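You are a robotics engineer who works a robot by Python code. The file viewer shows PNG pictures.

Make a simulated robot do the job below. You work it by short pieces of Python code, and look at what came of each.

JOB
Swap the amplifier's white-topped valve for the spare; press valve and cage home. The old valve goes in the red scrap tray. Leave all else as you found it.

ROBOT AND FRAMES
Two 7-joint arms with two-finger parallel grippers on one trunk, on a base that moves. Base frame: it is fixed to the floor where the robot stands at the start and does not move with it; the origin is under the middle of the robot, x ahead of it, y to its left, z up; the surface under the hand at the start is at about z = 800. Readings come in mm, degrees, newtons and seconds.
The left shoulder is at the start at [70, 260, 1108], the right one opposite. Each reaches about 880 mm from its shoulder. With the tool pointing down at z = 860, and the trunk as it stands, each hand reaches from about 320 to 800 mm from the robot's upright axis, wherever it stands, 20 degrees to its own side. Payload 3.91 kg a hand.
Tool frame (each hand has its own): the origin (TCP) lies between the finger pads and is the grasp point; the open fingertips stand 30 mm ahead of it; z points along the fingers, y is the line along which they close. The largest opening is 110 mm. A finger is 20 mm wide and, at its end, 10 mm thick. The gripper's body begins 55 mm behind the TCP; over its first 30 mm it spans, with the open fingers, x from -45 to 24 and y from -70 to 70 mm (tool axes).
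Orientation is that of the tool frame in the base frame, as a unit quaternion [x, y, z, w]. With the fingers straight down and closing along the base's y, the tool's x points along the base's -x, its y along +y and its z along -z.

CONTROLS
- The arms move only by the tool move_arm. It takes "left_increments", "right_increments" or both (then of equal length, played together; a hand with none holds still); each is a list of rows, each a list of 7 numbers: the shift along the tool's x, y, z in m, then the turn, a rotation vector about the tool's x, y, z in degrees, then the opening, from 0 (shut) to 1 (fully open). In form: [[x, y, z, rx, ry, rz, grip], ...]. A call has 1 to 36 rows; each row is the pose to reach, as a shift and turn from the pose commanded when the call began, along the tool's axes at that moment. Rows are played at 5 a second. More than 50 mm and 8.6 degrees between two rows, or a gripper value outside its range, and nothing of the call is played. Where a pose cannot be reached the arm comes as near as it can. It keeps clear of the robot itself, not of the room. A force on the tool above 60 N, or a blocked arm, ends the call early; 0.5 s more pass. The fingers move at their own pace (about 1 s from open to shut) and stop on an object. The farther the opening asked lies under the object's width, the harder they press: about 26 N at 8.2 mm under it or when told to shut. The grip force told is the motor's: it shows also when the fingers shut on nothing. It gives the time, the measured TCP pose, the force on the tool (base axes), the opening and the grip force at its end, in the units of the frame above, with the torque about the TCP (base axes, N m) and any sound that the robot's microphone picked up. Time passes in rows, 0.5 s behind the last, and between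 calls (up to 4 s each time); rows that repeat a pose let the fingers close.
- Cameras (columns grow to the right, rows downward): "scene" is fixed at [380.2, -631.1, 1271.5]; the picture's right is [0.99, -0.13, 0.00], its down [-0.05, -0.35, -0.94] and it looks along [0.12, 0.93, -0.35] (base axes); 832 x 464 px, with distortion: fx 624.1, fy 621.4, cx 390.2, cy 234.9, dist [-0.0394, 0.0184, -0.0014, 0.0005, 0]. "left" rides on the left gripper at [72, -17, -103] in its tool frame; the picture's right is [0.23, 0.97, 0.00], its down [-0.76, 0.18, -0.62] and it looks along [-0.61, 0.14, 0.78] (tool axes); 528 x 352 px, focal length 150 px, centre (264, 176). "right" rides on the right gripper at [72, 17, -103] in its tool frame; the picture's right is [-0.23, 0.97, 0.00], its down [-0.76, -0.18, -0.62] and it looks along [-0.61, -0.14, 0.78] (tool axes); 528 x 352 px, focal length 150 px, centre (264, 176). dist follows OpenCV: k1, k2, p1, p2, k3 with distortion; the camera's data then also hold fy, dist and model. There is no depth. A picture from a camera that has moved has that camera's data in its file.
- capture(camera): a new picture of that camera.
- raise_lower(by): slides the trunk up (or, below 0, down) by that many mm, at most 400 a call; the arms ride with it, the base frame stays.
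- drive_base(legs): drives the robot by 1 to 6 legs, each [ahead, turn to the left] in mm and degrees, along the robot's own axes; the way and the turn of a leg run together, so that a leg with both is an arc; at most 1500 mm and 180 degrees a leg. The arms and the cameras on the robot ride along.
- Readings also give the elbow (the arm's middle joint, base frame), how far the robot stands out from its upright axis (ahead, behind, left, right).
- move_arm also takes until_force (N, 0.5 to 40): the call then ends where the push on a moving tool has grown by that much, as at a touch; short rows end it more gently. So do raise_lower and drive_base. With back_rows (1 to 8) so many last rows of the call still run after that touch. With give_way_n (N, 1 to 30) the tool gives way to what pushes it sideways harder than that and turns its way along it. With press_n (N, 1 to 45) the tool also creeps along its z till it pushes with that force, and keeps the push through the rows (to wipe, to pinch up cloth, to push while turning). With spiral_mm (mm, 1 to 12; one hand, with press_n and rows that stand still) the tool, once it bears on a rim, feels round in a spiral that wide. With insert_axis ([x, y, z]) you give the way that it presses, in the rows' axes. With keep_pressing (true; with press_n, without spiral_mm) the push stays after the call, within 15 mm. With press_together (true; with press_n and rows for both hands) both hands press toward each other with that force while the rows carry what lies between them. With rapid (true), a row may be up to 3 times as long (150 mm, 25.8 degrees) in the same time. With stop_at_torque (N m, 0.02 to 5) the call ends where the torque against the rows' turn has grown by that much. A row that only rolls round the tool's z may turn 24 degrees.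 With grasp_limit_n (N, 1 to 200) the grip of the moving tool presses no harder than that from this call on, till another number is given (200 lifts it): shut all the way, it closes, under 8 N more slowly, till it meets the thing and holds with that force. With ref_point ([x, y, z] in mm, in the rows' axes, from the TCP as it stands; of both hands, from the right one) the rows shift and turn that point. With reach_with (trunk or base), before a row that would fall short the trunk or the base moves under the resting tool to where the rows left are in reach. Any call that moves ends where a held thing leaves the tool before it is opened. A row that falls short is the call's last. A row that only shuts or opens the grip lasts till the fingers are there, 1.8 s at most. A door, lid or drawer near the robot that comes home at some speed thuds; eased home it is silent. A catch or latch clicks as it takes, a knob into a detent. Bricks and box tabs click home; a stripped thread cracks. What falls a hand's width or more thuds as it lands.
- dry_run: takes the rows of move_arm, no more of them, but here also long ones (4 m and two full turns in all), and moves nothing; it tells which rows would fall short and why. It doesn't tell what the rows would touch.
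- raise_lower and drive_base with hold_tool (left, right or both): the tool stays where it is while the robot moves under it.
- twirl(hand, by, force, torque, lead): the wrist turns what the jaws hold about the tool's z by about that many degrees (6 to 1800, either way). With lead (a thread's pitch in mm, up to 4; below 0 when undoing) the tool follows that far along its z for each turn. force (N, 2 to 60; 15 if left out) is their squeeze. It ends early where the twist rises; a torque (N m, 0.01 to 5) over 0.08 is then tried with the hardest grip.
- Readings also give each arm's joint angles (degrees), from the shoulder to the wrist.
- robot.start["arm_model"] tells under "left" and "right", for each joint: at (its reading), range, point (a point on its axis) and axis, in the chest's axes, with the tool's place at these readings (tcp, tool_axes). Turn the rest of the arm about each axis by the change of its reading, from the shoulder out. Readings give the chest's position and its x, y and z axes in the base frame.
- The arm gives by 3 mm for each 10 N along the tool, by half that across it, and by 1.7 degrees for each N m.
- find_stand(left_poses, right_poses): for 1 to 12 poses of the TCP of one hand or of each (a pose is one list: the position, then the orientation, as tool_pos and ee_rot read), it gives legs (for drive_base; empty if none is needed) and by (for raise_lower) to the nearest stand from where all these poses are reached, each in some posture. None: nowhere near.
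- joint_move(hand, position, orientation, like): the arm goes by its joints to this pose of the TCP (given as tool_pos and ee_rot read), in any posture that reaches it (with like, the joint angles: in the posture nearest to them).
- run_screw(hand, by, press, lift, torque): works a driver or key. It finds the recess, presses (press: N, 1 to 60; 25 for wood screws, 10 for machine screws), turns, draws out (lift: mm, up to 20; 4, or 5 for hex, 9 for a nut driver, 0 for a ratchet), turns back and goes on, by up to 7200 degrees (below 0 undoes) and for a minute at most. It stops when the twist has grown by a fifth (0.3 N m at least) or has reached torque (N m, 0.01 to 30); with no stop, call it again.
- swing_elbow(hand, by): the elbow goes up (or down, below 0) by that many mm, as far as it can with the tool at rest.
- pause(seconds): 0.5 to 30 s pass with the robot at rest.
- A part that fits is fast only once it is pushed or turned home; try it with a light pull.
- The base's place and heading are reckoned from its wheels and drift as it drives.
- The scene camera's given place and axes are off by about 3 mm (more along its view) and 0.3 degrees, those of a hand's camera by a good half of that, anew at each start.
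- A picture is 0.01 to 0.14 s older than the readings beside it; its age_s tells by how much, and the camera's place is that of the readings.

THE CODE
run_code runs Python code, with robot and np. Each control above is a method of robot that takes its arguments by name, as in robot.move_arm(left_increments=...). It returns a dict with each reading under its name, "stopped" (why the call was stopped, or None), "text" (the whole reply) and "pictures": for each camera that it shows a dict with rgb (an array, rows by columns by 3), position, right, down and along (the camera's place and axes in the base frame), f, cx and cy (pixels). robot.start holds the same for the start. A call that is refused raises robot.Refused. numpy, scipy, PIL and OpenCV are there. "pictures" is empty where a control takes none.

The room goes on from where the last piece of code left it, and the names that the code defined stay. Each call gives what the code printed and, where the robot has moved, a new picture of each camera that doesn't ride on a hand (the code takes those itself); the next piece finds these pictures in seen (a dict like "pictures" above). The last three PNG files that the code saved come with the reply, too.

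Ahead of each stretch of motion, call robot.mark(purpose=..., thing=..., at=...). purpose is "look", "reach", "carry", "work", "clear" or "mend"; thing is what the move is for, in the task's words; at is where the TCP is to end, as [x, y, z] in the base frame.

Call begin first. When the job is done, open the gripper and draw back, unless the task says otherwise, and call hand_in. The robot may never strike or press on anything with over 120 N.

Request:
begin()

```text
The code runs in /workdir/runs/start0.
time_s: 0.0
left_tool_pos: [526.2, 352.6, 1108.2]
left_ee_rot: [-0.001, 1.0, 0.0, 0.0]
left_force: [0.9, 0.4, 1.1]
left_torque: [0.03, -0.04, 0.01]
left_gripper_width: 109.8
left_finger_force: 0.1
left_joint angles: [141.4, 32.1, -131.5, 88.3, -83.6, 41.7, 132.6]
left_elbow: [294.3, 442.7, 1357.1]
right_tool_pos: [564.0, -198.3, 999.8]
right_ee_rot: [-0.001, 1.0, 0.0, -0.001]
right_force: [0.4, 0.3, 0.1]
right_torque: [0.0, 0.02, 0.01]
right_gripper_width: 109.8
right_finger_force: 0.0
right_joint angles: [117.9, 21.5, -108.5, 87.6, -83.6, 26.1, 153.3]
right_elbow: [394.3, -371.0, 1268.8]
trunk travel left (down, up): [-618.0, 322.0]
robot x, y, heading: [4.6, -1.8, 0.1]
stands out: [616.0, 284.0, 525.0, 448.0]
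chest position: [0.6, -1.4, 1107.8]
chest axes: [[1.0, 0.0, -0.0002], [0.0, 1.0, -0.0001], [0.0002, 0.0001, 1.0]]
at 0 s; pictures: scene
```

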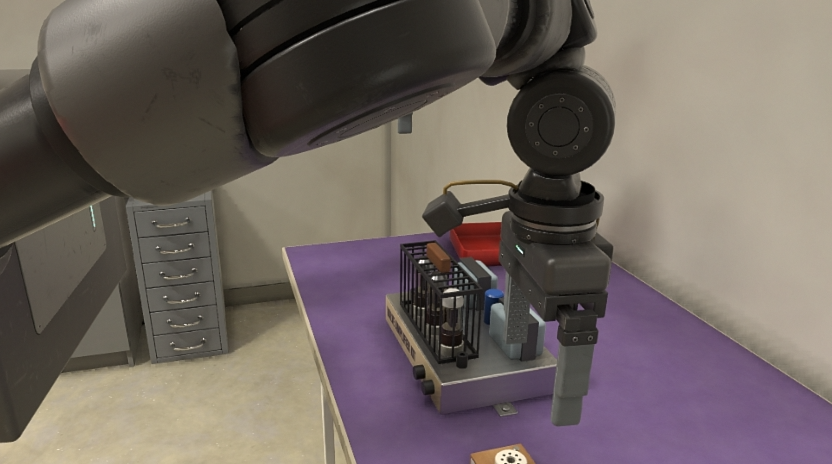

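```python
from PIL import Image
import cv2
def save(p,name,s=1):
    im=Image.fromarray(p['rgb'])
    if s!=1: im=im.resize((int(im.width*s),int(im.height*s)),Image.LANCZOS)
    im.save(name)
P0={}
for c in ['scene','left','right']:
    r=robot.capture(camera=c)
    P0[c]=r['pictures'][c]
    save(P0[c],c+'0.png',2 if c=='scene' else 3)
    print({k:v for k,v in P0[c].items() if k!='rgb'})
print(robot.start.keys())
print(robot.start['arm_model'])
```

```text
{'position': array([ 380.2, -631.1, 1271.5]), 'right': array([ 0.9911, -0.1329,  0.    ]), 'down': array([-0.0471, -0.3514, -0.935 ]), 'along': array([ 0.1242,  0.9267, -0.3546]), 'f': 624.1, 'cx': 390.2, 'cy': 234.9, 'fy': 621.4, 'dist': array([-0.0394,  0.0184, -0.0014,  0.0005,  0.    ]), 'model': 'radial', 'age_s': 0.104}
{'position': array([ 453.4,  336.3, 1212.1]), 'right': array([-2.265e-01,  9.741e-01,  1.000e-04]), 'down': array([0.7616, 0.1769, 0.6234]), 'along': array([ 0.6072,  0.1413, -0.7819]), 'f': 150.5, 'cx': 264.0, 'cy': 176.0, 'age_s': 0.101}
{'position': array([ 491.9, -181.3, 1102.4]), 'right': array([ 0.2271,  0.9739, -0.0015]), 'down': array([ 0.7619, -0.1767,  0.6232]), 'along': array([ 0.6067, -0.1426, -0.7821]), 'f': 150.5, 'cx': 264.0, 'cy': 176.0, 'age_s': 0.12}
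dict_keys(['stopped', 'text', 'time_s', 'left_tool_pos', 'left_ee_rot', 'left_force', 'left_torque', 'left_gripper_width', 'left_finger_force', 'left_joint angles', 'left_elbow', 'right_tool_pos', 'right_ee_rot', 'right_force', 'right_torque', 'right_gripper_width', 'right_finger_force', 'right_joint angles', 'right_elbow', 'trunk travel left (down, up)', 'robot x, y, heading', 'stands out', 'chest position', 'chest axes', 'pictures', 'arm_model'])
{'left': {'at': [141.42, 32.06, -131.47, 88.32, -83.65, 41.72, 132.64], 'range': [[-66.0, 170.0], [-23.0, 147.0], [-147.0, 147.0], [2.0, 144.0], [-84.0, 84.0], [-115.0, 115.0], [-172.0, 172.0]], 'point': [[69.8, 187.7, 0.1], [69.8, 260.1, 0.1], [129.8, 320.3, 75.3], [293.5, 441.2, 247.7], [490.4, 314.6, 249.2], [525.3, 352.5, 191.3], [525.3, 352.5, 136.3]], 'axis': [[0.0, -1.0, -0.0001], [-0.7819, 0.0, 0.6235], [-0.5284, -0.5307, -0.6627], [0.3667, 0.5613, -0.7419], [-0.5057, -0.5491, -0.6654], [-0.7356, 0.6774, -0.0001], [0.0, 0.0002, 1.0]], 'slides': [False, False, False, False, False, False, False], 'tcp': [525.3, 352.5, 1.3], 'tool_axes': [[-1.0, 0.0, 0.0], [0.0, 1.0, -0.0002], [0.0, -0.0002, -1.0]]}, 'right': {'at': [117.87, 21.51, -108.49, 87.6, -83.65, 26.07, 153.32], 'range': [[-66.0, 170.0], [-23.0, 147.0], [-147.0, 147.0], [2.0, 144.0], [-84.0, 84.0], [-115.0, 115.0], [-172.0, 172.0]], 'point': [[69.8, -187.9, 0.1], [69.8, -260.2, 0.1], [163.1, -301.8, 49.4], [395.1, -371.6, 161.0], [533.6, -183.1, 151.6], [564.1, -198.4, 81.9], [564.1, -198.4, 26.9]], 'axis': [[0.0, -1.0, -0.0001], [0.4676, 0.0001, -0.884], [0.8224, -0.3667, 0.435], [-0.3406, 0.2951, 0.8927], [0.8026, -0.4033, 0.4395], [0.449, 0.8935, -0.0001], [0.0, -0.0001, -1.0]], 'slides': [False, False, False, False, False, False, False], 'tcp': [564.1, -198.4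, -108.1], 'tool_axes': [[-1.0, 0.0001, 0.0], [0.0001, 1.0, -0.0001], [0.0, -0.0001, -1.0]]}}
at 0 s; pictures: scene0.png, left0.png, right0.png
```

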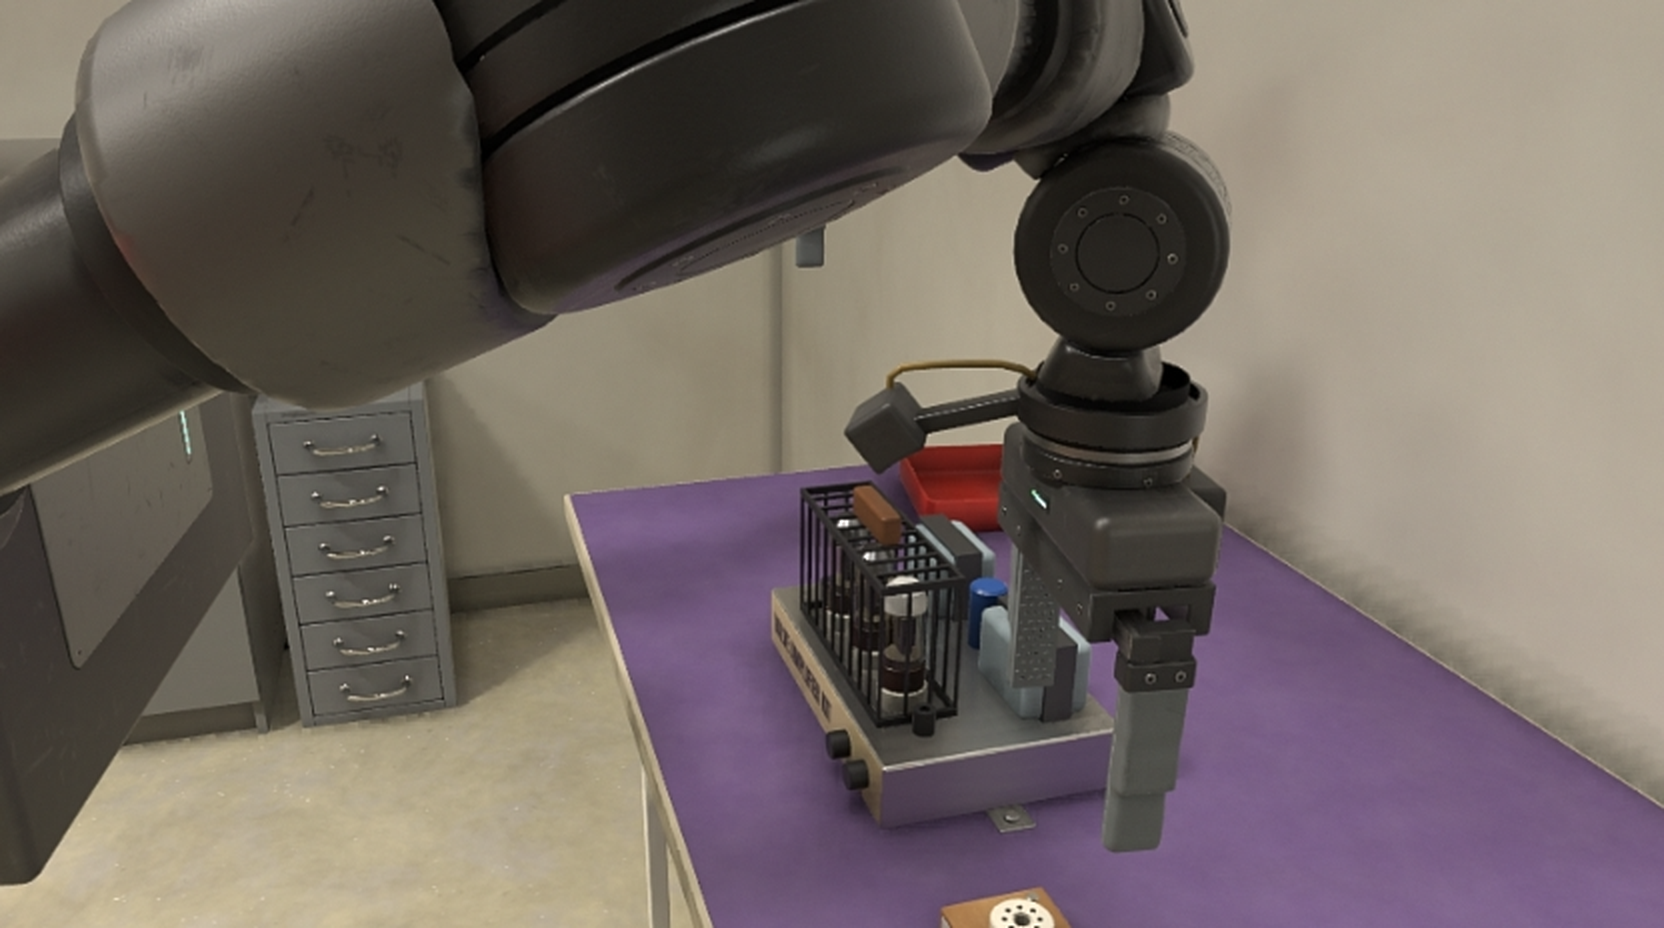

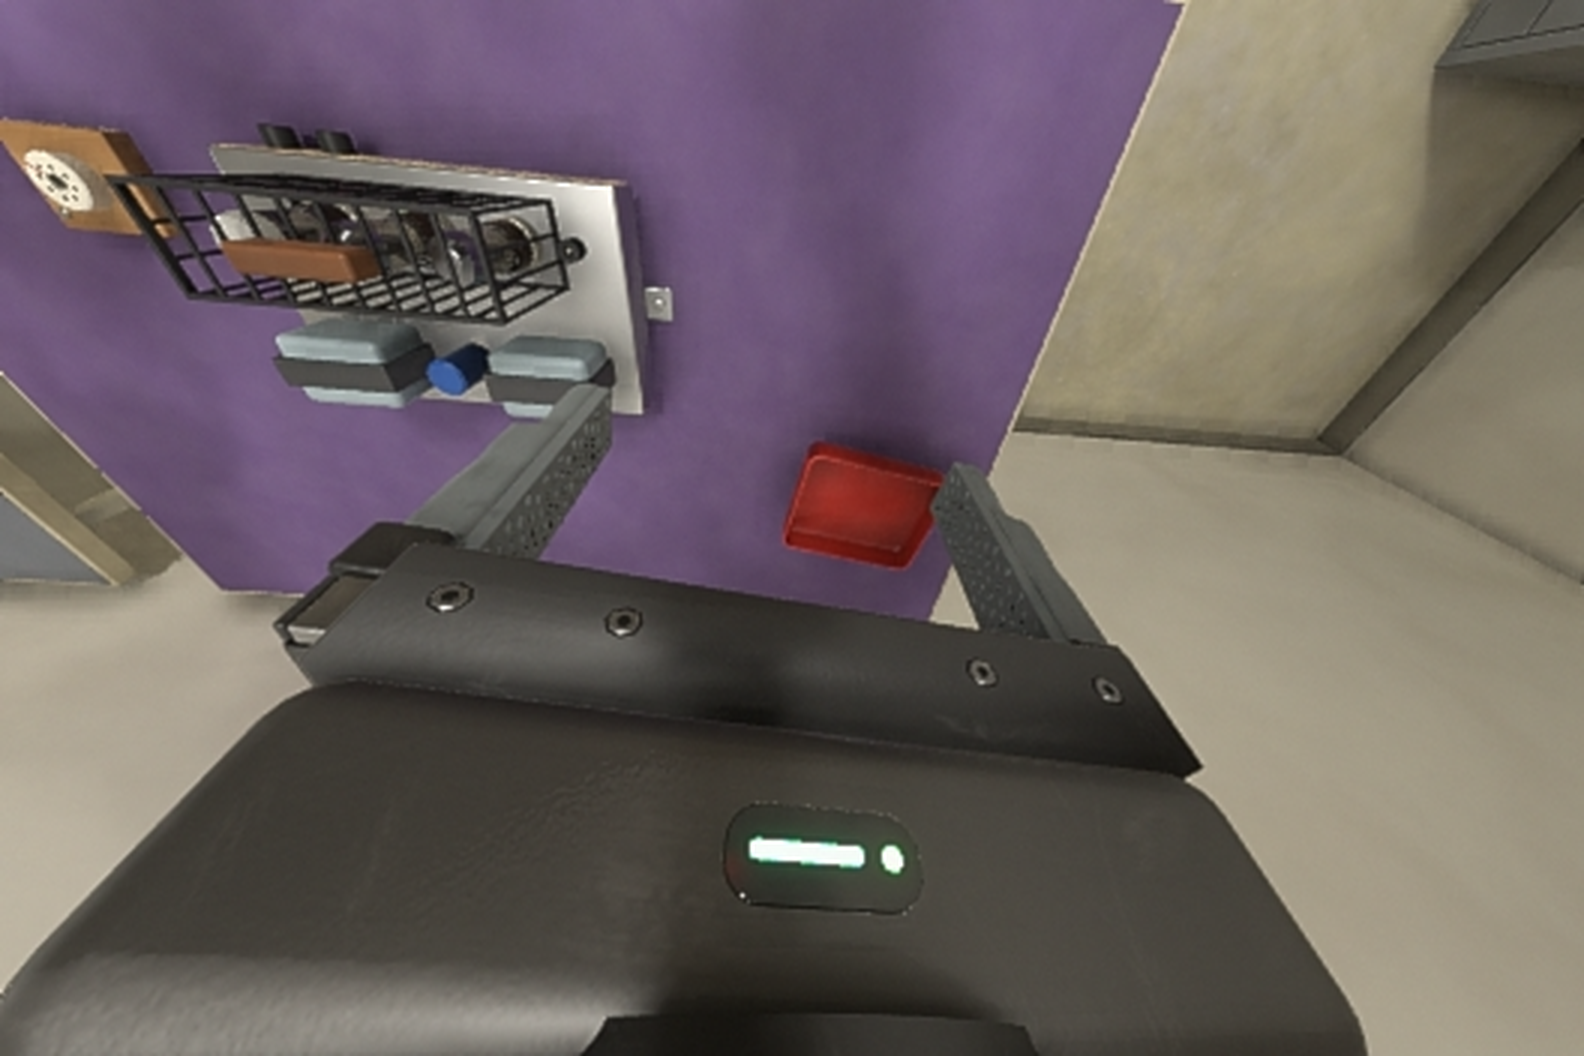

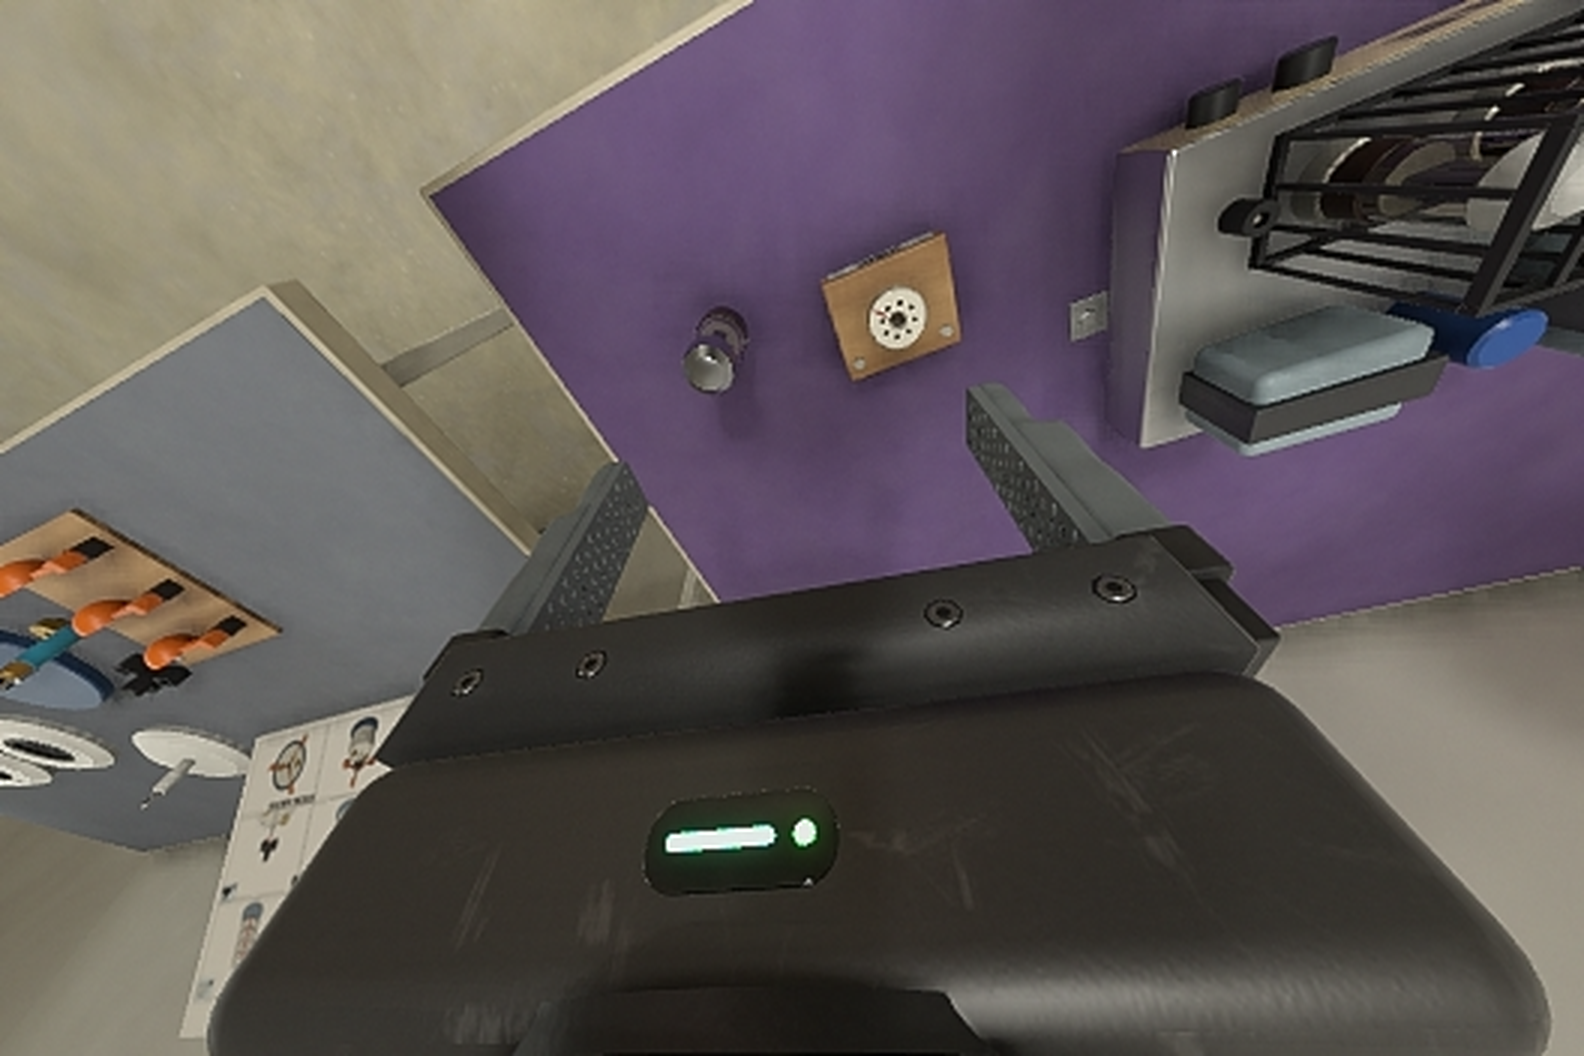

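```python
def crop(p,box,name,s=8):
    im=Image.fromarray(p['rgb']).crop(box)
    im=im.resize((im.width*s,im.height*s),Image.BICUBIC)
    im.save(name)
crop(P0['right'],(215,65,335,145),'a.png',12)
crop(P0['scene'],(370,220,580,464),'b.png',6)
crop(P0['left'],(0,20,230,150),'c.png',7)
```

```text
at 0 s; pictures: a.png, b.png, c.png
```

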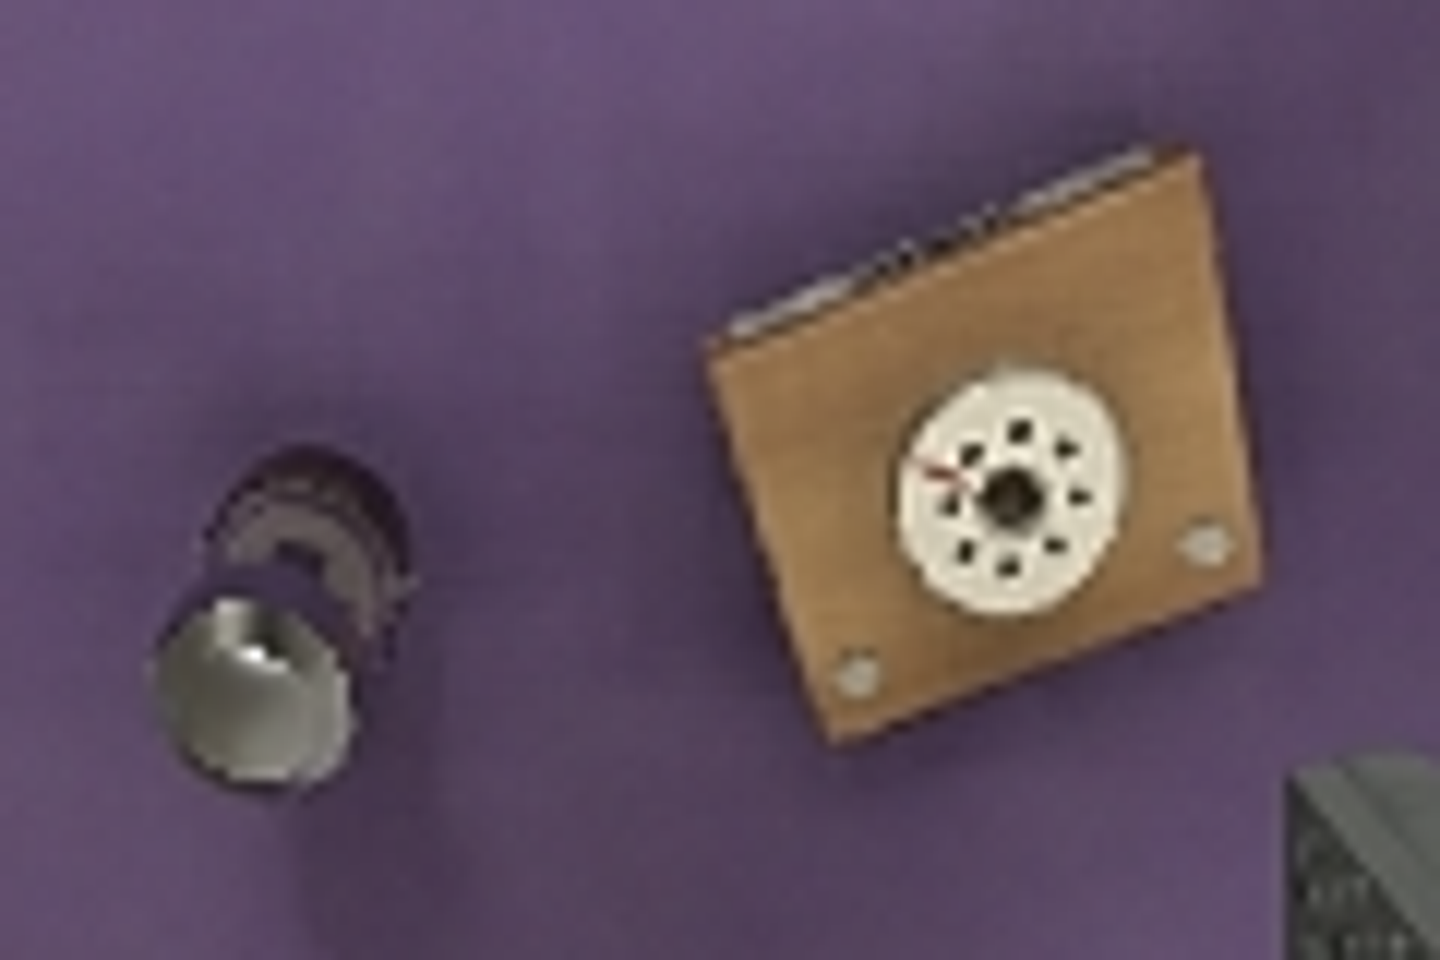

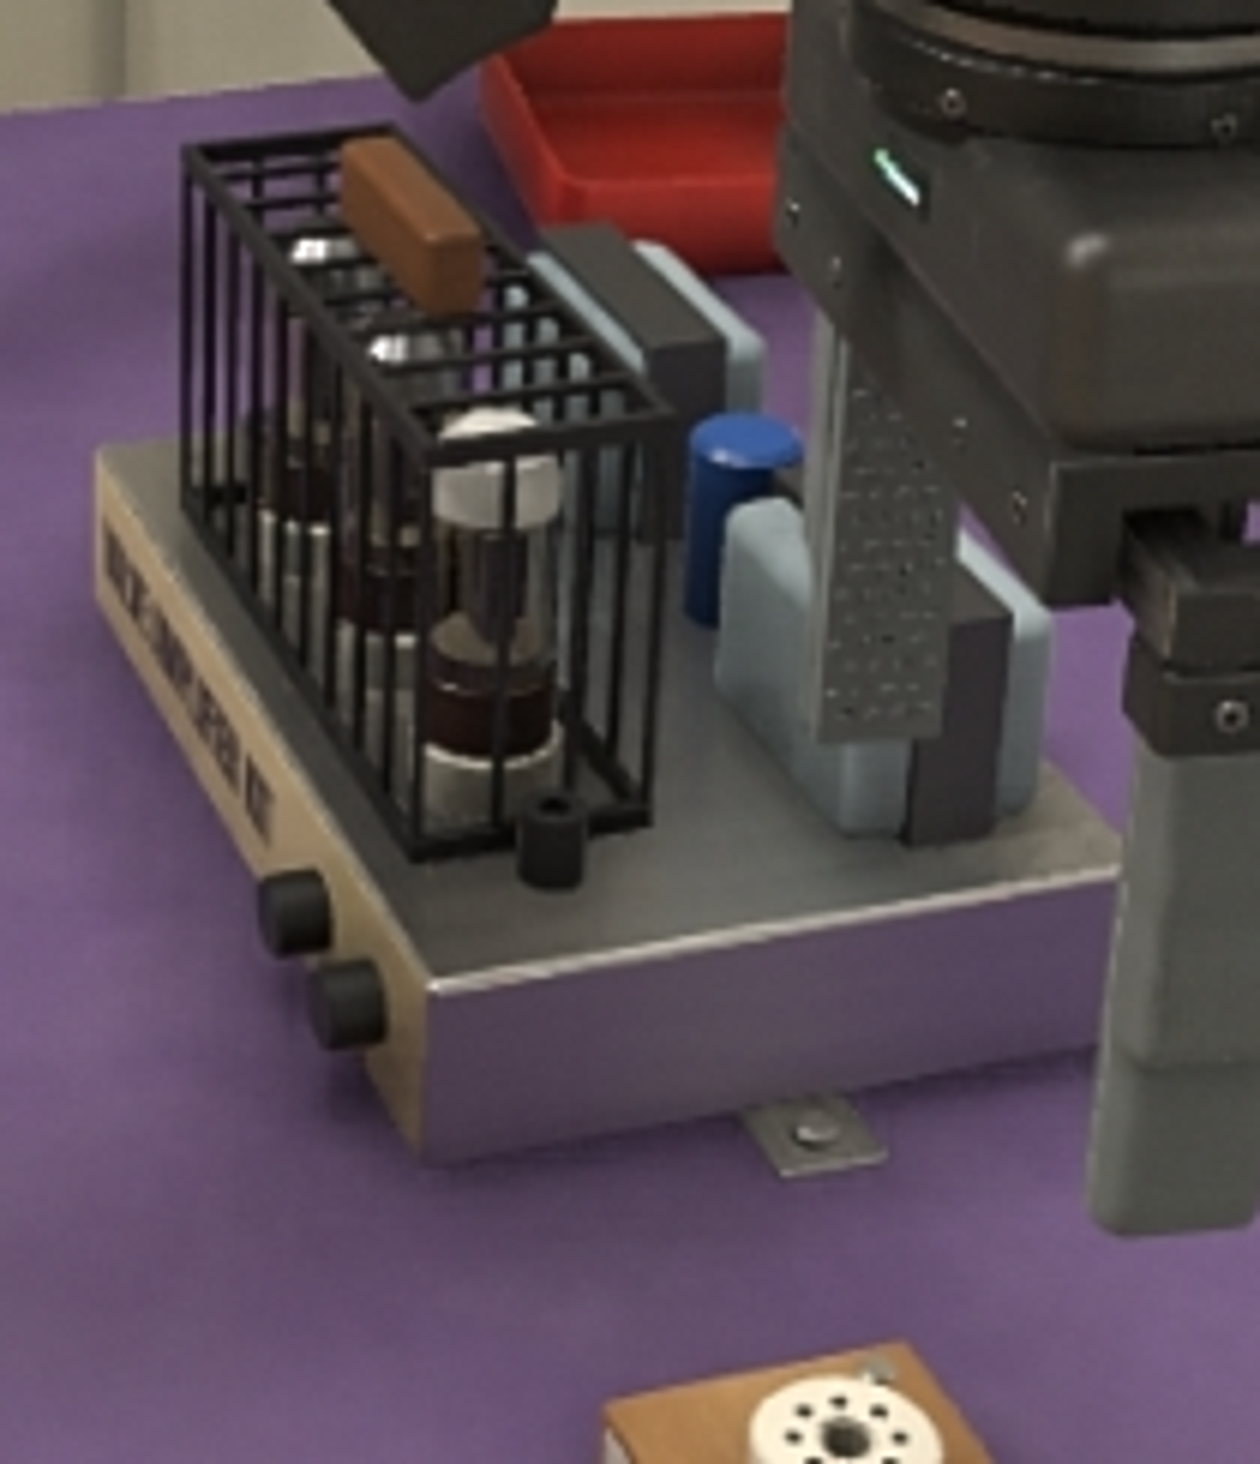

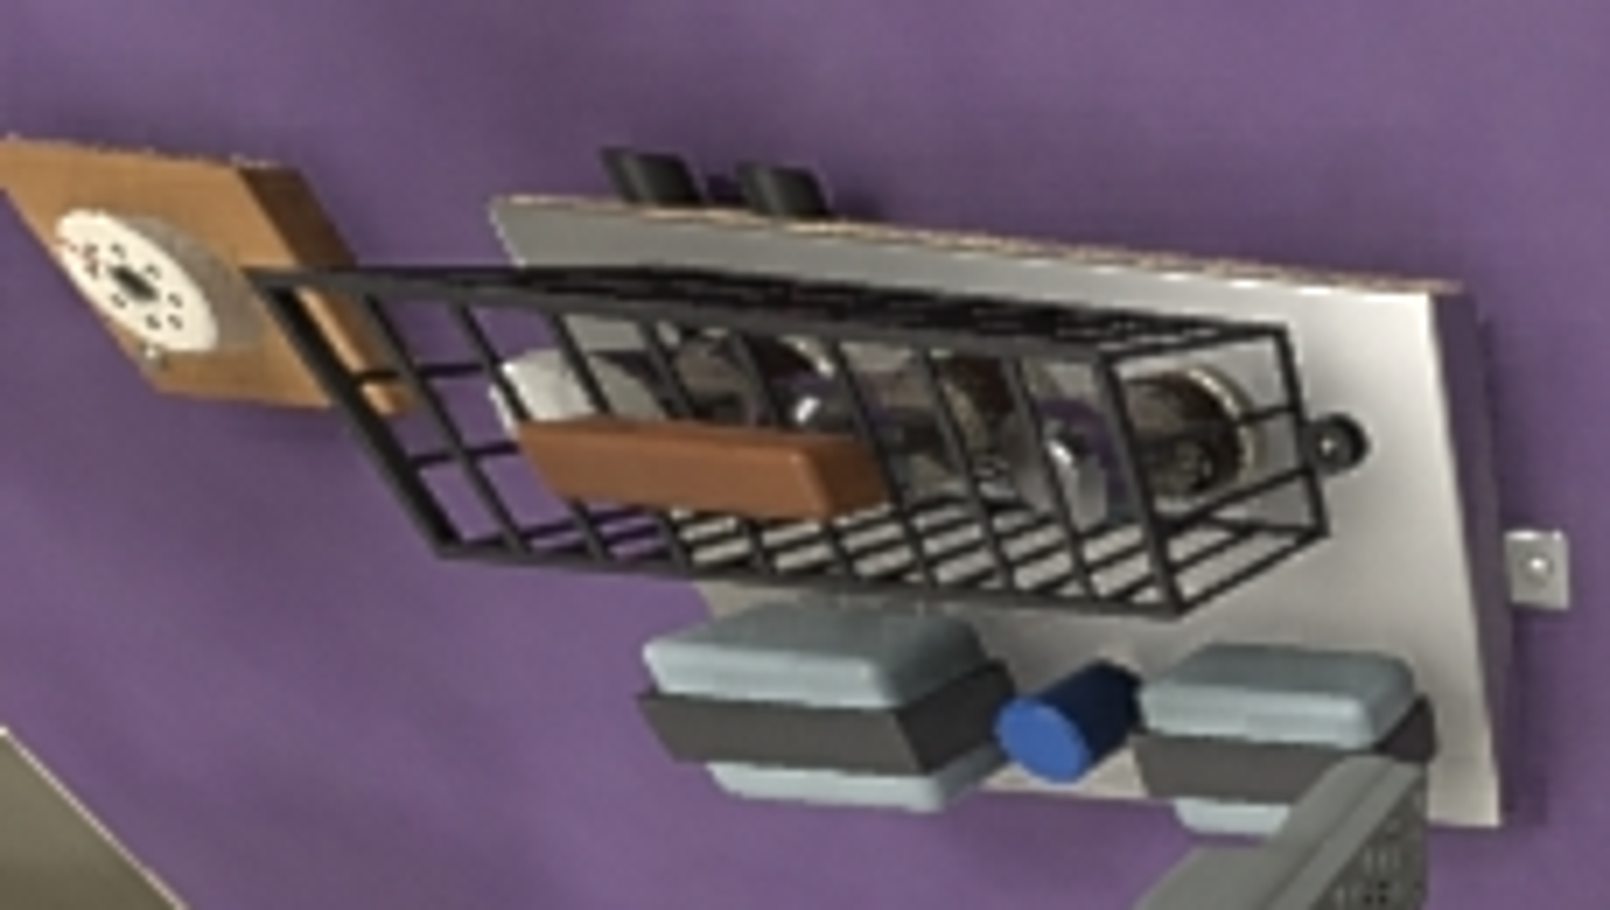

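```python
from scipy.spatial.transform import Rotation as Rot
from scipy.optimize import least_squares
np.set_printoptions(precision=2,suppress=True,linewidth=160)
def camR(p):
    R=np.array([p['right'],p['down'],p['along']],float)
    u,s,vt=np.linalg.svd(R); return u@vt
def ray(p,uv):
    K=np.array([[p['f'],0,p['cx']],[0,p.get('fy',p['f']),p['cy']],[0,0,1]],float)
    d=np.array(p['dist'],float) if 'dist' in p else np.zeros(5)
    n=cv2.undistortPoints(np.array([[uv]],float),K,d)[0,0]
    v=camR(p).T@np.array([n[0],n[1],1]); return np.array(p['position'],float),v/np.linalg.norm(v)
def proj(p,X):
    X=np.atleast_2d(np.array(X,float))
    K=np.array([[p['f'],0,p['cx']],[0,p.get('fy',p['f']),p['cy']],[0,0,1]],float)
    d=np.array(p['dist'],float) if 'dist' in p else np.zeros(5)
    Xc=(X-np.array(p['position']))@camR(p).T
    uv,_=cv2.projectPoints(Xc.reshape(-1,1,3),np.zeros(3),np.zeros(3),K,d)
    return uv[:,0] if len(X)>1 else uv[0,0]
def onz(p,uv,z):
    o,v=ray(p,uv); return o+v*(z-o[2])/v[2]
def tri(*obs):
    A=np.zeros((3,3));b=np.zeros(3)
    for p,uv in obs:
        o,v=ray(p,uv);M=np.eye(3)-np.outer(v,v);A+=M;b+=M@o
    X=np.linalg.solve(A,b)
    X=least_squares(lambda X:np.concatenate([proj(p,X)-np.array(uv) for p,uv in obs]),X).x
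    return X,np.array([np.linalg.norm(proj(p,X)-np.array(uv)) for p,uv in obs])
# crop coords to pixel coords (pixel centre convention)
def cc(box,s):
    return lambda x,y:(box[0]+x/s-0.5,box[1]+y/s-0.5)
A=cc((215,65),12);B=cc((370,220),6);C=cc((0,20),7);F3=cc((0,0),3)
S,L,R=P0['scene'],P0['left'],P0['right']
print('block socket',tri((S,B(845,1438)),(L,C(133,285)),(R,A(1013,498))))
print('tab screw',tri((S,B(815,1130)),(R,F3(1090,316))))
print('chassis top FR',tri((S,B(430,988)),(L,C(493,205)),(R,F3(1173,152))))
print('chassis top FL',tri((S,B(98,455)),(L,C(1430,292))))
print('cage top FR',tri((S,B(425,455)),(L,C(250,272)),(R,F3(1562,122))))
print('cage top BR',tri((S,B(675,418)),(L,C(440,552)),(R,F3(1475,305))))
print('cage top FL',tri((S,B(187,150)),(L,C(1108,357))))
print('cage top BL',tri((S,B(392,125)),(L,C(1178,610))))
print('sleeve R top',tri((S,B(555,805)),(R,F3(1262,218))))
print('handle top FR',tri((S,B(425,240)),(L,C(517,428))))
print('handle top BR',tri((S,B(480,232)),(L,C(560,497))))
print('handle top FL',tri((S,B(342,145)),(L,C(795,455))))
print('handle top BL',tri((S,B(392,138)),(L,C(830,518))))
print('blue top',tri((S,B(745,440)),(L,C(1043,738)),(R,F3(1507,338))))
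for uv in [(815,445),(950,475),(905,568),(783,545)]:
    print('tray',onz(L,F3(*uv),830))
print('spare base',onz(R,A(305,555),815),onz(R,A(305,555),830),'top',onz(R,A(252,690),880),onz(R,A(252,690),900))
crop(P0['right'],(360,0,528,160),'a.png',8)
```

```text
block socket (array([ 569.89, -140.36,  831.03]), array([0.34, 0.8 , 0.82]))
tab screw (array([603.79, -19.18, 802.21]), array([0.65, 0.92]))
chassis top FR (array([523.81, -18.13, 843.99]), array([0.46, 0.84, 0.11]))
chassis top FL (array([487.84, 224.22, 844.91]), array([0.17, 0.18]))
cage top FR (array([528.84,  20.51, 940.46]), array([1.66, 0.58, 0.58]))
cage top BR (array([578.64,  29.33, 941.1 ]), array([2.14, 1.07, 2.4 ]))
cage top FL (array([505.02, 188.08, 942.56]), array([0.06, 0.05]))
cage top BL (array([555.24, 194.47, 943.57]), array([0.6 , 0.67]))
sleeve R top (array([554.73,  13.45, 863.91]), array([0.56, 0.5 ]))
handle top FR (array([540.12,  81.19, 962.45]), array([0.36, 0.39]))
handle top BR (array([552.29,  83.34, 962.64]), array([0.22, 0.25]))
handle top FL (array([532.43, 134.66, 963.52]), array([0.32, 0.32]))
handle top BL (array([543.93, 137.16, 963.48]), array([0.01, 0.01]))
blue top (array([624.05, 119.23, 889.34]), array([1.41, 0.4 , 1.1 ]))
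tray [646.4  402.02 830.  ]
tray [648.12 540.28 830.  ]
tray [776.52 544.43 830.  ]
tray [774.26 398.96 830.  ]
spare base [ 557.47 -241.91  815.  ] [ 554.04 -238.75  830.  ] top [ 556.11 -239.62  880.  ] [ 550.34 -234.38  900.  ]
at 0 s; pictures: a.png
```

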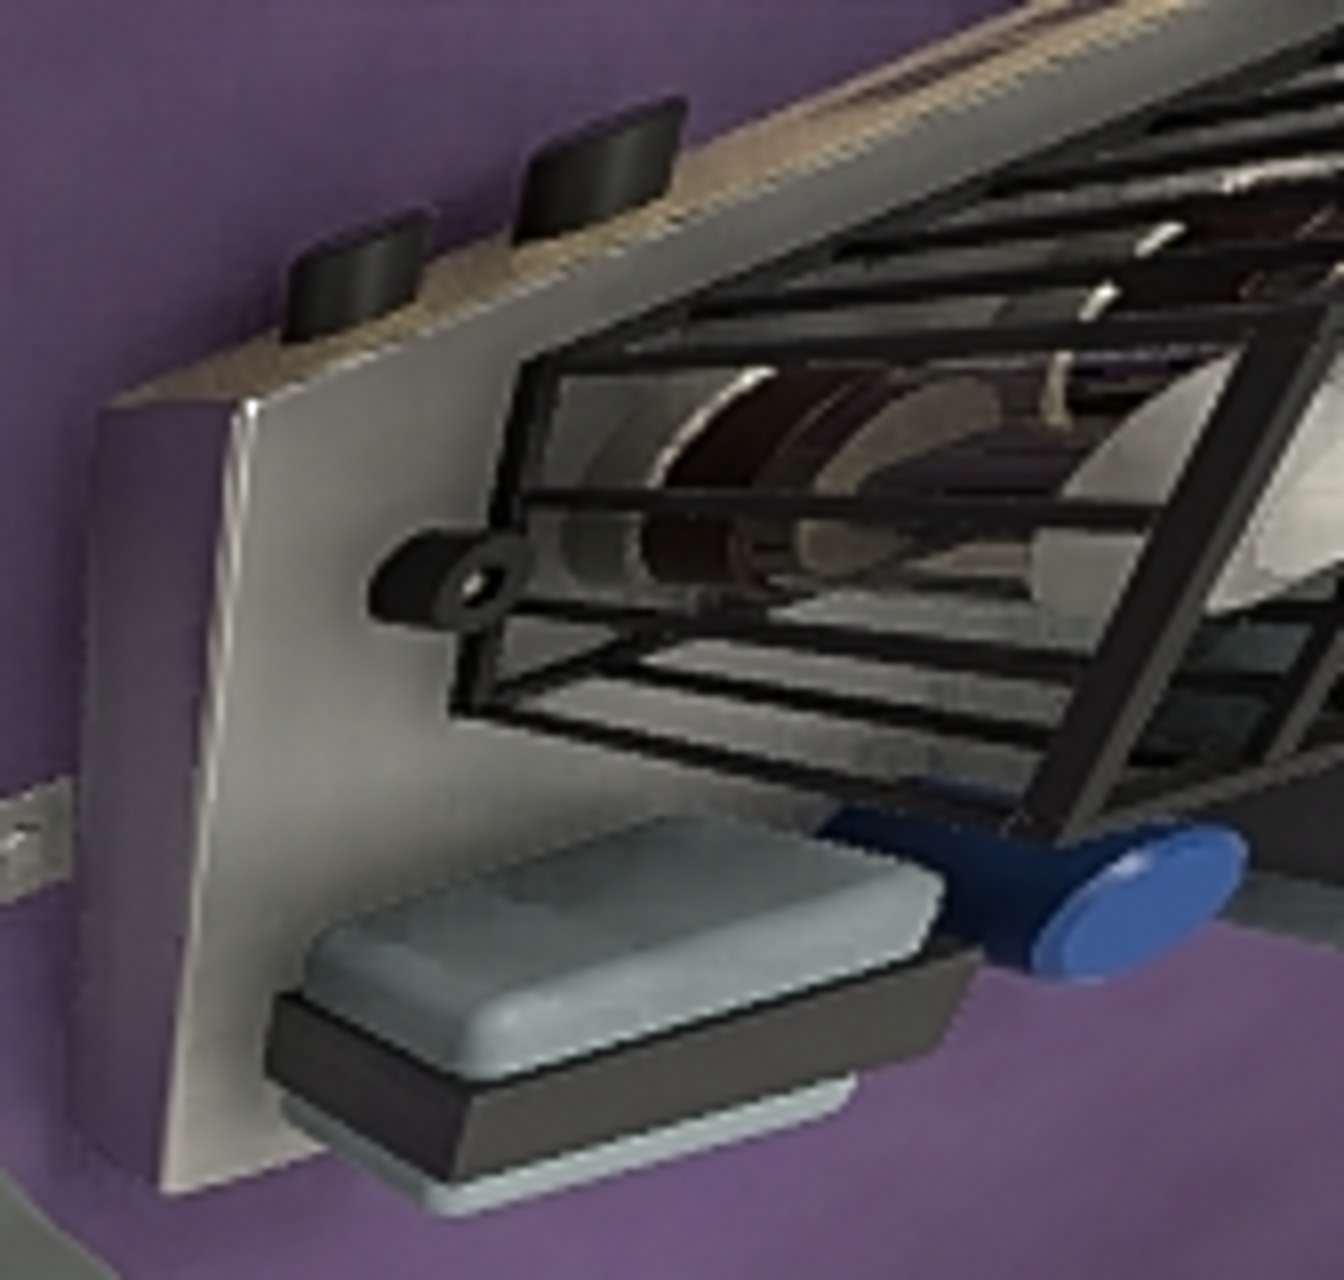

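```python
print('white cap mid',tri((S,B(497,470)),(L,C(560,395))))
for z in [844,850,856,858,860]:
    print(z,onz(S,B(490,738),z))
print('L valve top',tri((S,B(325,245)),(L,C(1055,465))))
print('L sleeve',onz(L,C(1333,445),863))
def Rz(yaw):  # tool down, yaw about base z from the standard pose
    return Rot.from_euler('z',yaw,degrees=True)*Rot.from_quat([0,1,0,0])
def pose(p,yaw): return list(map(float,p))+list(map(float,Rz(yaw).as_quat()))
for hand,pp in [('left',[pose([556,-240,865],-80)]),('left',[pose([556,-240,865],-170)]),('left',[pose([556,-240,865],-20)]),('left',[pose([556,-240,1000],-80)]),('left',[pose([550,58,915],-82)]),('left',[pose([710,470,850],-82)]),('right',[pose([542,109,975],98)]),('right',[pose([542,109,1090],98)]),('right',[pose([680,430,870],98)])]:
    r=robot.find_stand(**{hand+'_poses':pp}); print(hand,np.array(pp[0]),r['text'])
im=P0['right']['rgb'][95:140,220:260].astype(float)
im=np.clip((im/255)**0.6*300-40,0,255).astype(np.uint8)
Image.fromarray(im).resize((40*24,45*24),Image.NEAREST).save('a.png')
```

```text
white cap mid (array([547.98,  50.54, 921.95]), array([1.42, 1.77]))
844 [556.42  74.22 844.  ]
850 [553.94  64.32 850.  ]
856 [551.47  54.42 856.  ]
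858 [550.65  51.12 858.  ]
860 [549.82  47.82 860.  ]
L valve top (array([533.66, 162.86, 926.79]), array([0.33, 0.36]))
L sleeve [527.71 202.46 863.  ]
left [ 556.   -240.    865.      0.64    0.77    0.      0.  ] legs: [[0.0, -63.4], [167.7, 0.0], [0.0, 63.4]]
by: 0.0
left [ 556.   -240.    865.      1.      0.09    0.      0.  ] legs: [[0.0, -63.4], [167.7, 0.0], [0.0, 63.4]]
by: 0.0
left [ 556.   -240.    865.      0.17    0.98    0.      0.  ] legs: [[0.0, -63.4], [167.7, 0.0], [0.0, 63.4]]
by: 0.0
left [ 556.   -240.   1000.      0.64    0.77    0.      0.  ] legs: [[0.0, -63.4], [167.7, 0.0], [0.0, 63.4]]
by: 0.0
left [550.    58.   915.     0.66   0.75   0.     0.  ] legs: []
by: 0.0
left [710.   470.   850.     0.66   0.75   0.     0.  ] legs: [[150.0, 0.0]]
by: 0.0
right [542.   109.   975.    -0.75   0.66   0.     0.  ] legs: [[75.0, 0.0]]
by: 0.0
right [ 542.    109.   1090.     -0.75    0.66    0.      0.  ] legs: [[0.0, 45.0], [106.1, 0.0], [0.0, -45.0]]
by: 0.0
right [680.   430.   870.    -0.75   0.66   0.     0.  ] legs: [[0.0, 45.0], [318.2, 0.0], [0.0, -30.0]]
by: 0.0
at 0 s; pictures: scene, a.png
```

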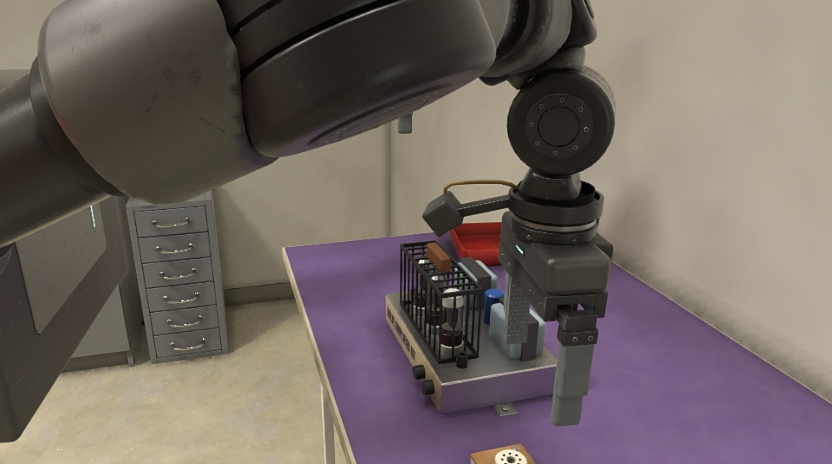

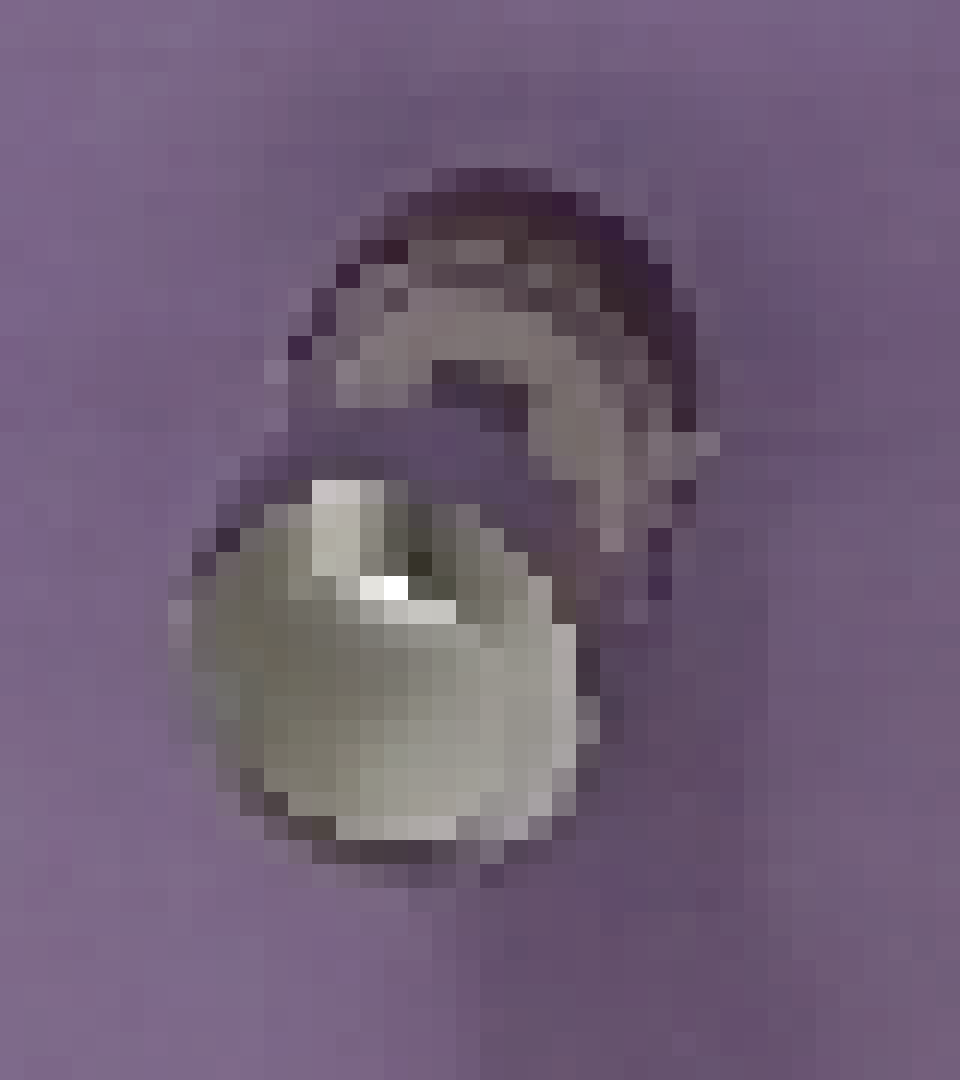

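```python
from scipy.spatial.transform import Slerp
from scipy.ndimage import gaussian_filter1d
last=dict(robot.start)
grip={'left':1.0,'right':1.0}
def cur(h): return np.array(last[h+'_tool_pos'],float),Rot.from_quat(last[h+'_ee_rot'])
def yawtilt(Rm):
    D=Rm*Rot.from_quat([0,1,0,0]).inv(); return D.as_euler('xyz',degrees=True)
def show(r,hs=('left','right')):
    print('t',r.get('time_s'),'stopped:',r['stopped'])
    for h in hs:
        print(h,r[h+'_tool_pos'],yawtilt(Rot.from_quat(r[h+'_ee_rot'])),'F',r[h+'_force'],'T',r[h+'_torque'],'w',r[h+'_gripper_width'],'ff',r[h+'_finger_force'],'q',r[h+'_joint angles'])
    known=('time_s','left_tool','left_ee','left_force:','left_torque:','left_grip','left_fing','left_joint','left_elbow','right_tool','right_ee','right_force:','right_torque:','right_grip','right_fing','right_joint','right_elbow','trunk','robot x','stands','chest axes')
    for l in r['text'].splitlines():
        if not l.startswith(known): print('  |',l)
def plan(h,wps,v=40,w=7.5,blend=0.6,ramp=2.5,start=None,n=None):
    p0,R0=start if start is not None else cur(h)
    ps=[p0];Rs=[R0];gs=[grip[h]]
    for p,Rm,g in wps:
        ps.append(np.array(p,float));Rs.append(Rs[-1] if Rm is None else Rm);gs.append(gs[-1] if g is None else g)
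    T=[0]
    for i in range(1,len(ps)):
        T.append(T[-1]+max(np.linalg.norm(ps[i]-ps[i-1])/v,np.degrees((Rs[i]*Rs[i-1].inv()).magnitude())/w,1e-3))
    T=np.array(T);N=1000;t=np.linspace(0,T[-1],N)
    Pp=np.stack([np.interp(t,T,np.array(ps)[:,k]) for k in range(3)],1)
    Q=Slerp(T,Rot.concatenate(Rs))(t).as_quat()
    for i in range(1,N):
        if Q[i]@Q[i-1]<0:Q[i]*=-1
    D=np.hstack([Pp,Q,np.interp(t,T,gs)[:,None]])
    if len(wps)>1 and blend>0:
        E=np.vstack([2*D[0]-D[:0:-1],D,2*D[-1]-D[-2::-1]])
        D=gaussian_filter1d(E,blend/T[-1]*N,axis=0)[N-1:2*N-1]
    if n is None: n=int(np.ceil(T[-1]+min(ramp,T[-1])))
    n=max(n,1)
    tt=np.linspace(0,n,2001);rr=min(ramp,n/2)
    vel=np.minimum(1,np.minimum(tt,n-tt)/rr);s=np.cumsum(vel);s/=s[-1]
    rows=[]
    for i in range(1,n+1):
        u=np.interp(i,tt,s)*(N-1);d=np.array([np.interp(u,np.arange(N),D[:,k]) for k in range(8)])
        rows.append([float(x) for x in list(R0.inv().apply(d[:3]-p0)/1000)+list((R0.inv()*Rot.from_quat(d[3:7])).as_rotvec(degrees=True))+[np.clip(d[7],0,1)]])
    return rows
def play(left=None,right=None,**kw):
    global last
    a={}
    if left is not None and right is not None:
        n=max(len(left),len(right));left=left+[left[-1]]*(n-len(left));right=right+[right[-1]]*(n-len(right))
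    if left is not None:a['left_increments']=left
    if right is not None:a['right_increments']=right
    r=robot.move_arm(**a,**kw);last=r
    if left is not None:grip['left']=left[-1][6]
    if right is not None:grip['right']=right[-1][6]
    show(r,[h for h,x in(('left',left),('right',right)) if x is not None]);return r
PICS={}
def snap(c,name):
    r=robot.capture(camera=c);p=r['pictures'][c]
    p['tcp']={h:cur(h) for h in('left','right')};p['cam']=c;PICS[name]=p;return p
for c in P0: P0[c]['tcp']={h:cur(h) for h in('left','right')};P0[c]['cam']=c;PICS[c[0].upper()+'0']=P0[c]
print('table',onz(S,(283,247),800),onz(S,(356,463),800),onz(R,F3(432,195),800))
YA=8.3
rows=plan('left',[([542,115,1060],Rz(YA-80),0.45),([542.2,109.1,1020],Rz(YA-90),0.4)])
print(len(rows));print(robot.dry_run(left_increments=rows)['text'])
def one(h,p,Rm,g=0.5):
    p0,R0=cur(h);return [float(x) for x in list(R0.inv().apply(np.array(p)-p0)/1000)+list((R0.inv()*Rm).as_rotvec(degrees=True))+[g]]
Rc=Rz(YA-90)
print(robot.dry_run(left_increments=[one('left',p,Rc) for p in ([542,109,1020],[542,109,976],[542,109,1085],[450,360,1085],[450,360,932],[450,360,1020],[549,52,1000],[549,52,900],[549,52,1020])])['text'])
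```

```text
table [320.54 561.04 800.  ] [415.29 -89.53 800.  ] [ 457.93 -373.91  800.  ]
14
every row is in reach
every row is in reach
at 0 s; pictures: scene
```

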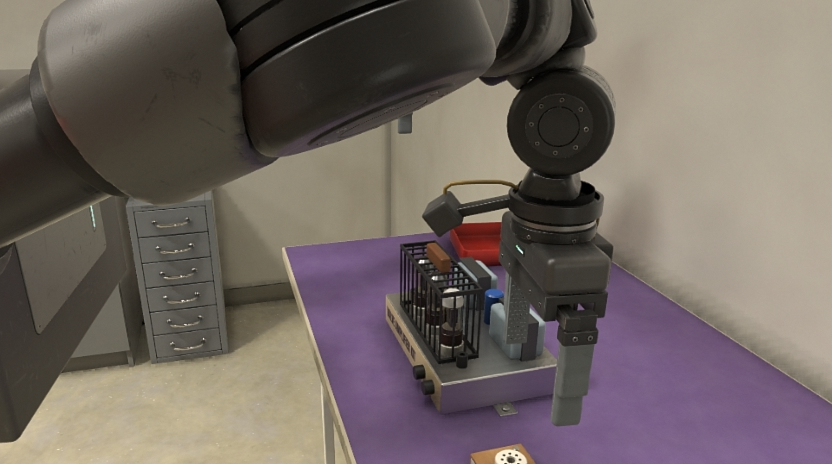

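```python
robot.mark(purpose='reach',thing='cage',at=[542,109,976])
r=play(left=plan('left',[([542,115,1055],Rz(YA-82),0.45),([542.2,109.1,1008],Rz(YA-90),0.4)]))
p=snap('left','L1');save(p,'a.png',3)
p=snap('scene','S1');crop(p,(370,150,560,400),'b.png',5)
p=snap('right','R1')
```

```text
t 3.4 stopped: None
left [540.5, 108.3, 1008.3] [ -0.09  -0.08 -81.89] F [0.0, -1.1, 0.1] T [0.0, -0.01, 0.03] w 44.9 ff 0.2 q [130.7, 7.4, -127.4, 93.3, -56.7, 38.6, 91.9]
  | left joints allow a turn about the tool's z of: [270.0, -90.0]
  | chest position: [0.3, -1.3, 1107.5]
at 3 s; pictures: scene, a.png, b.png
```

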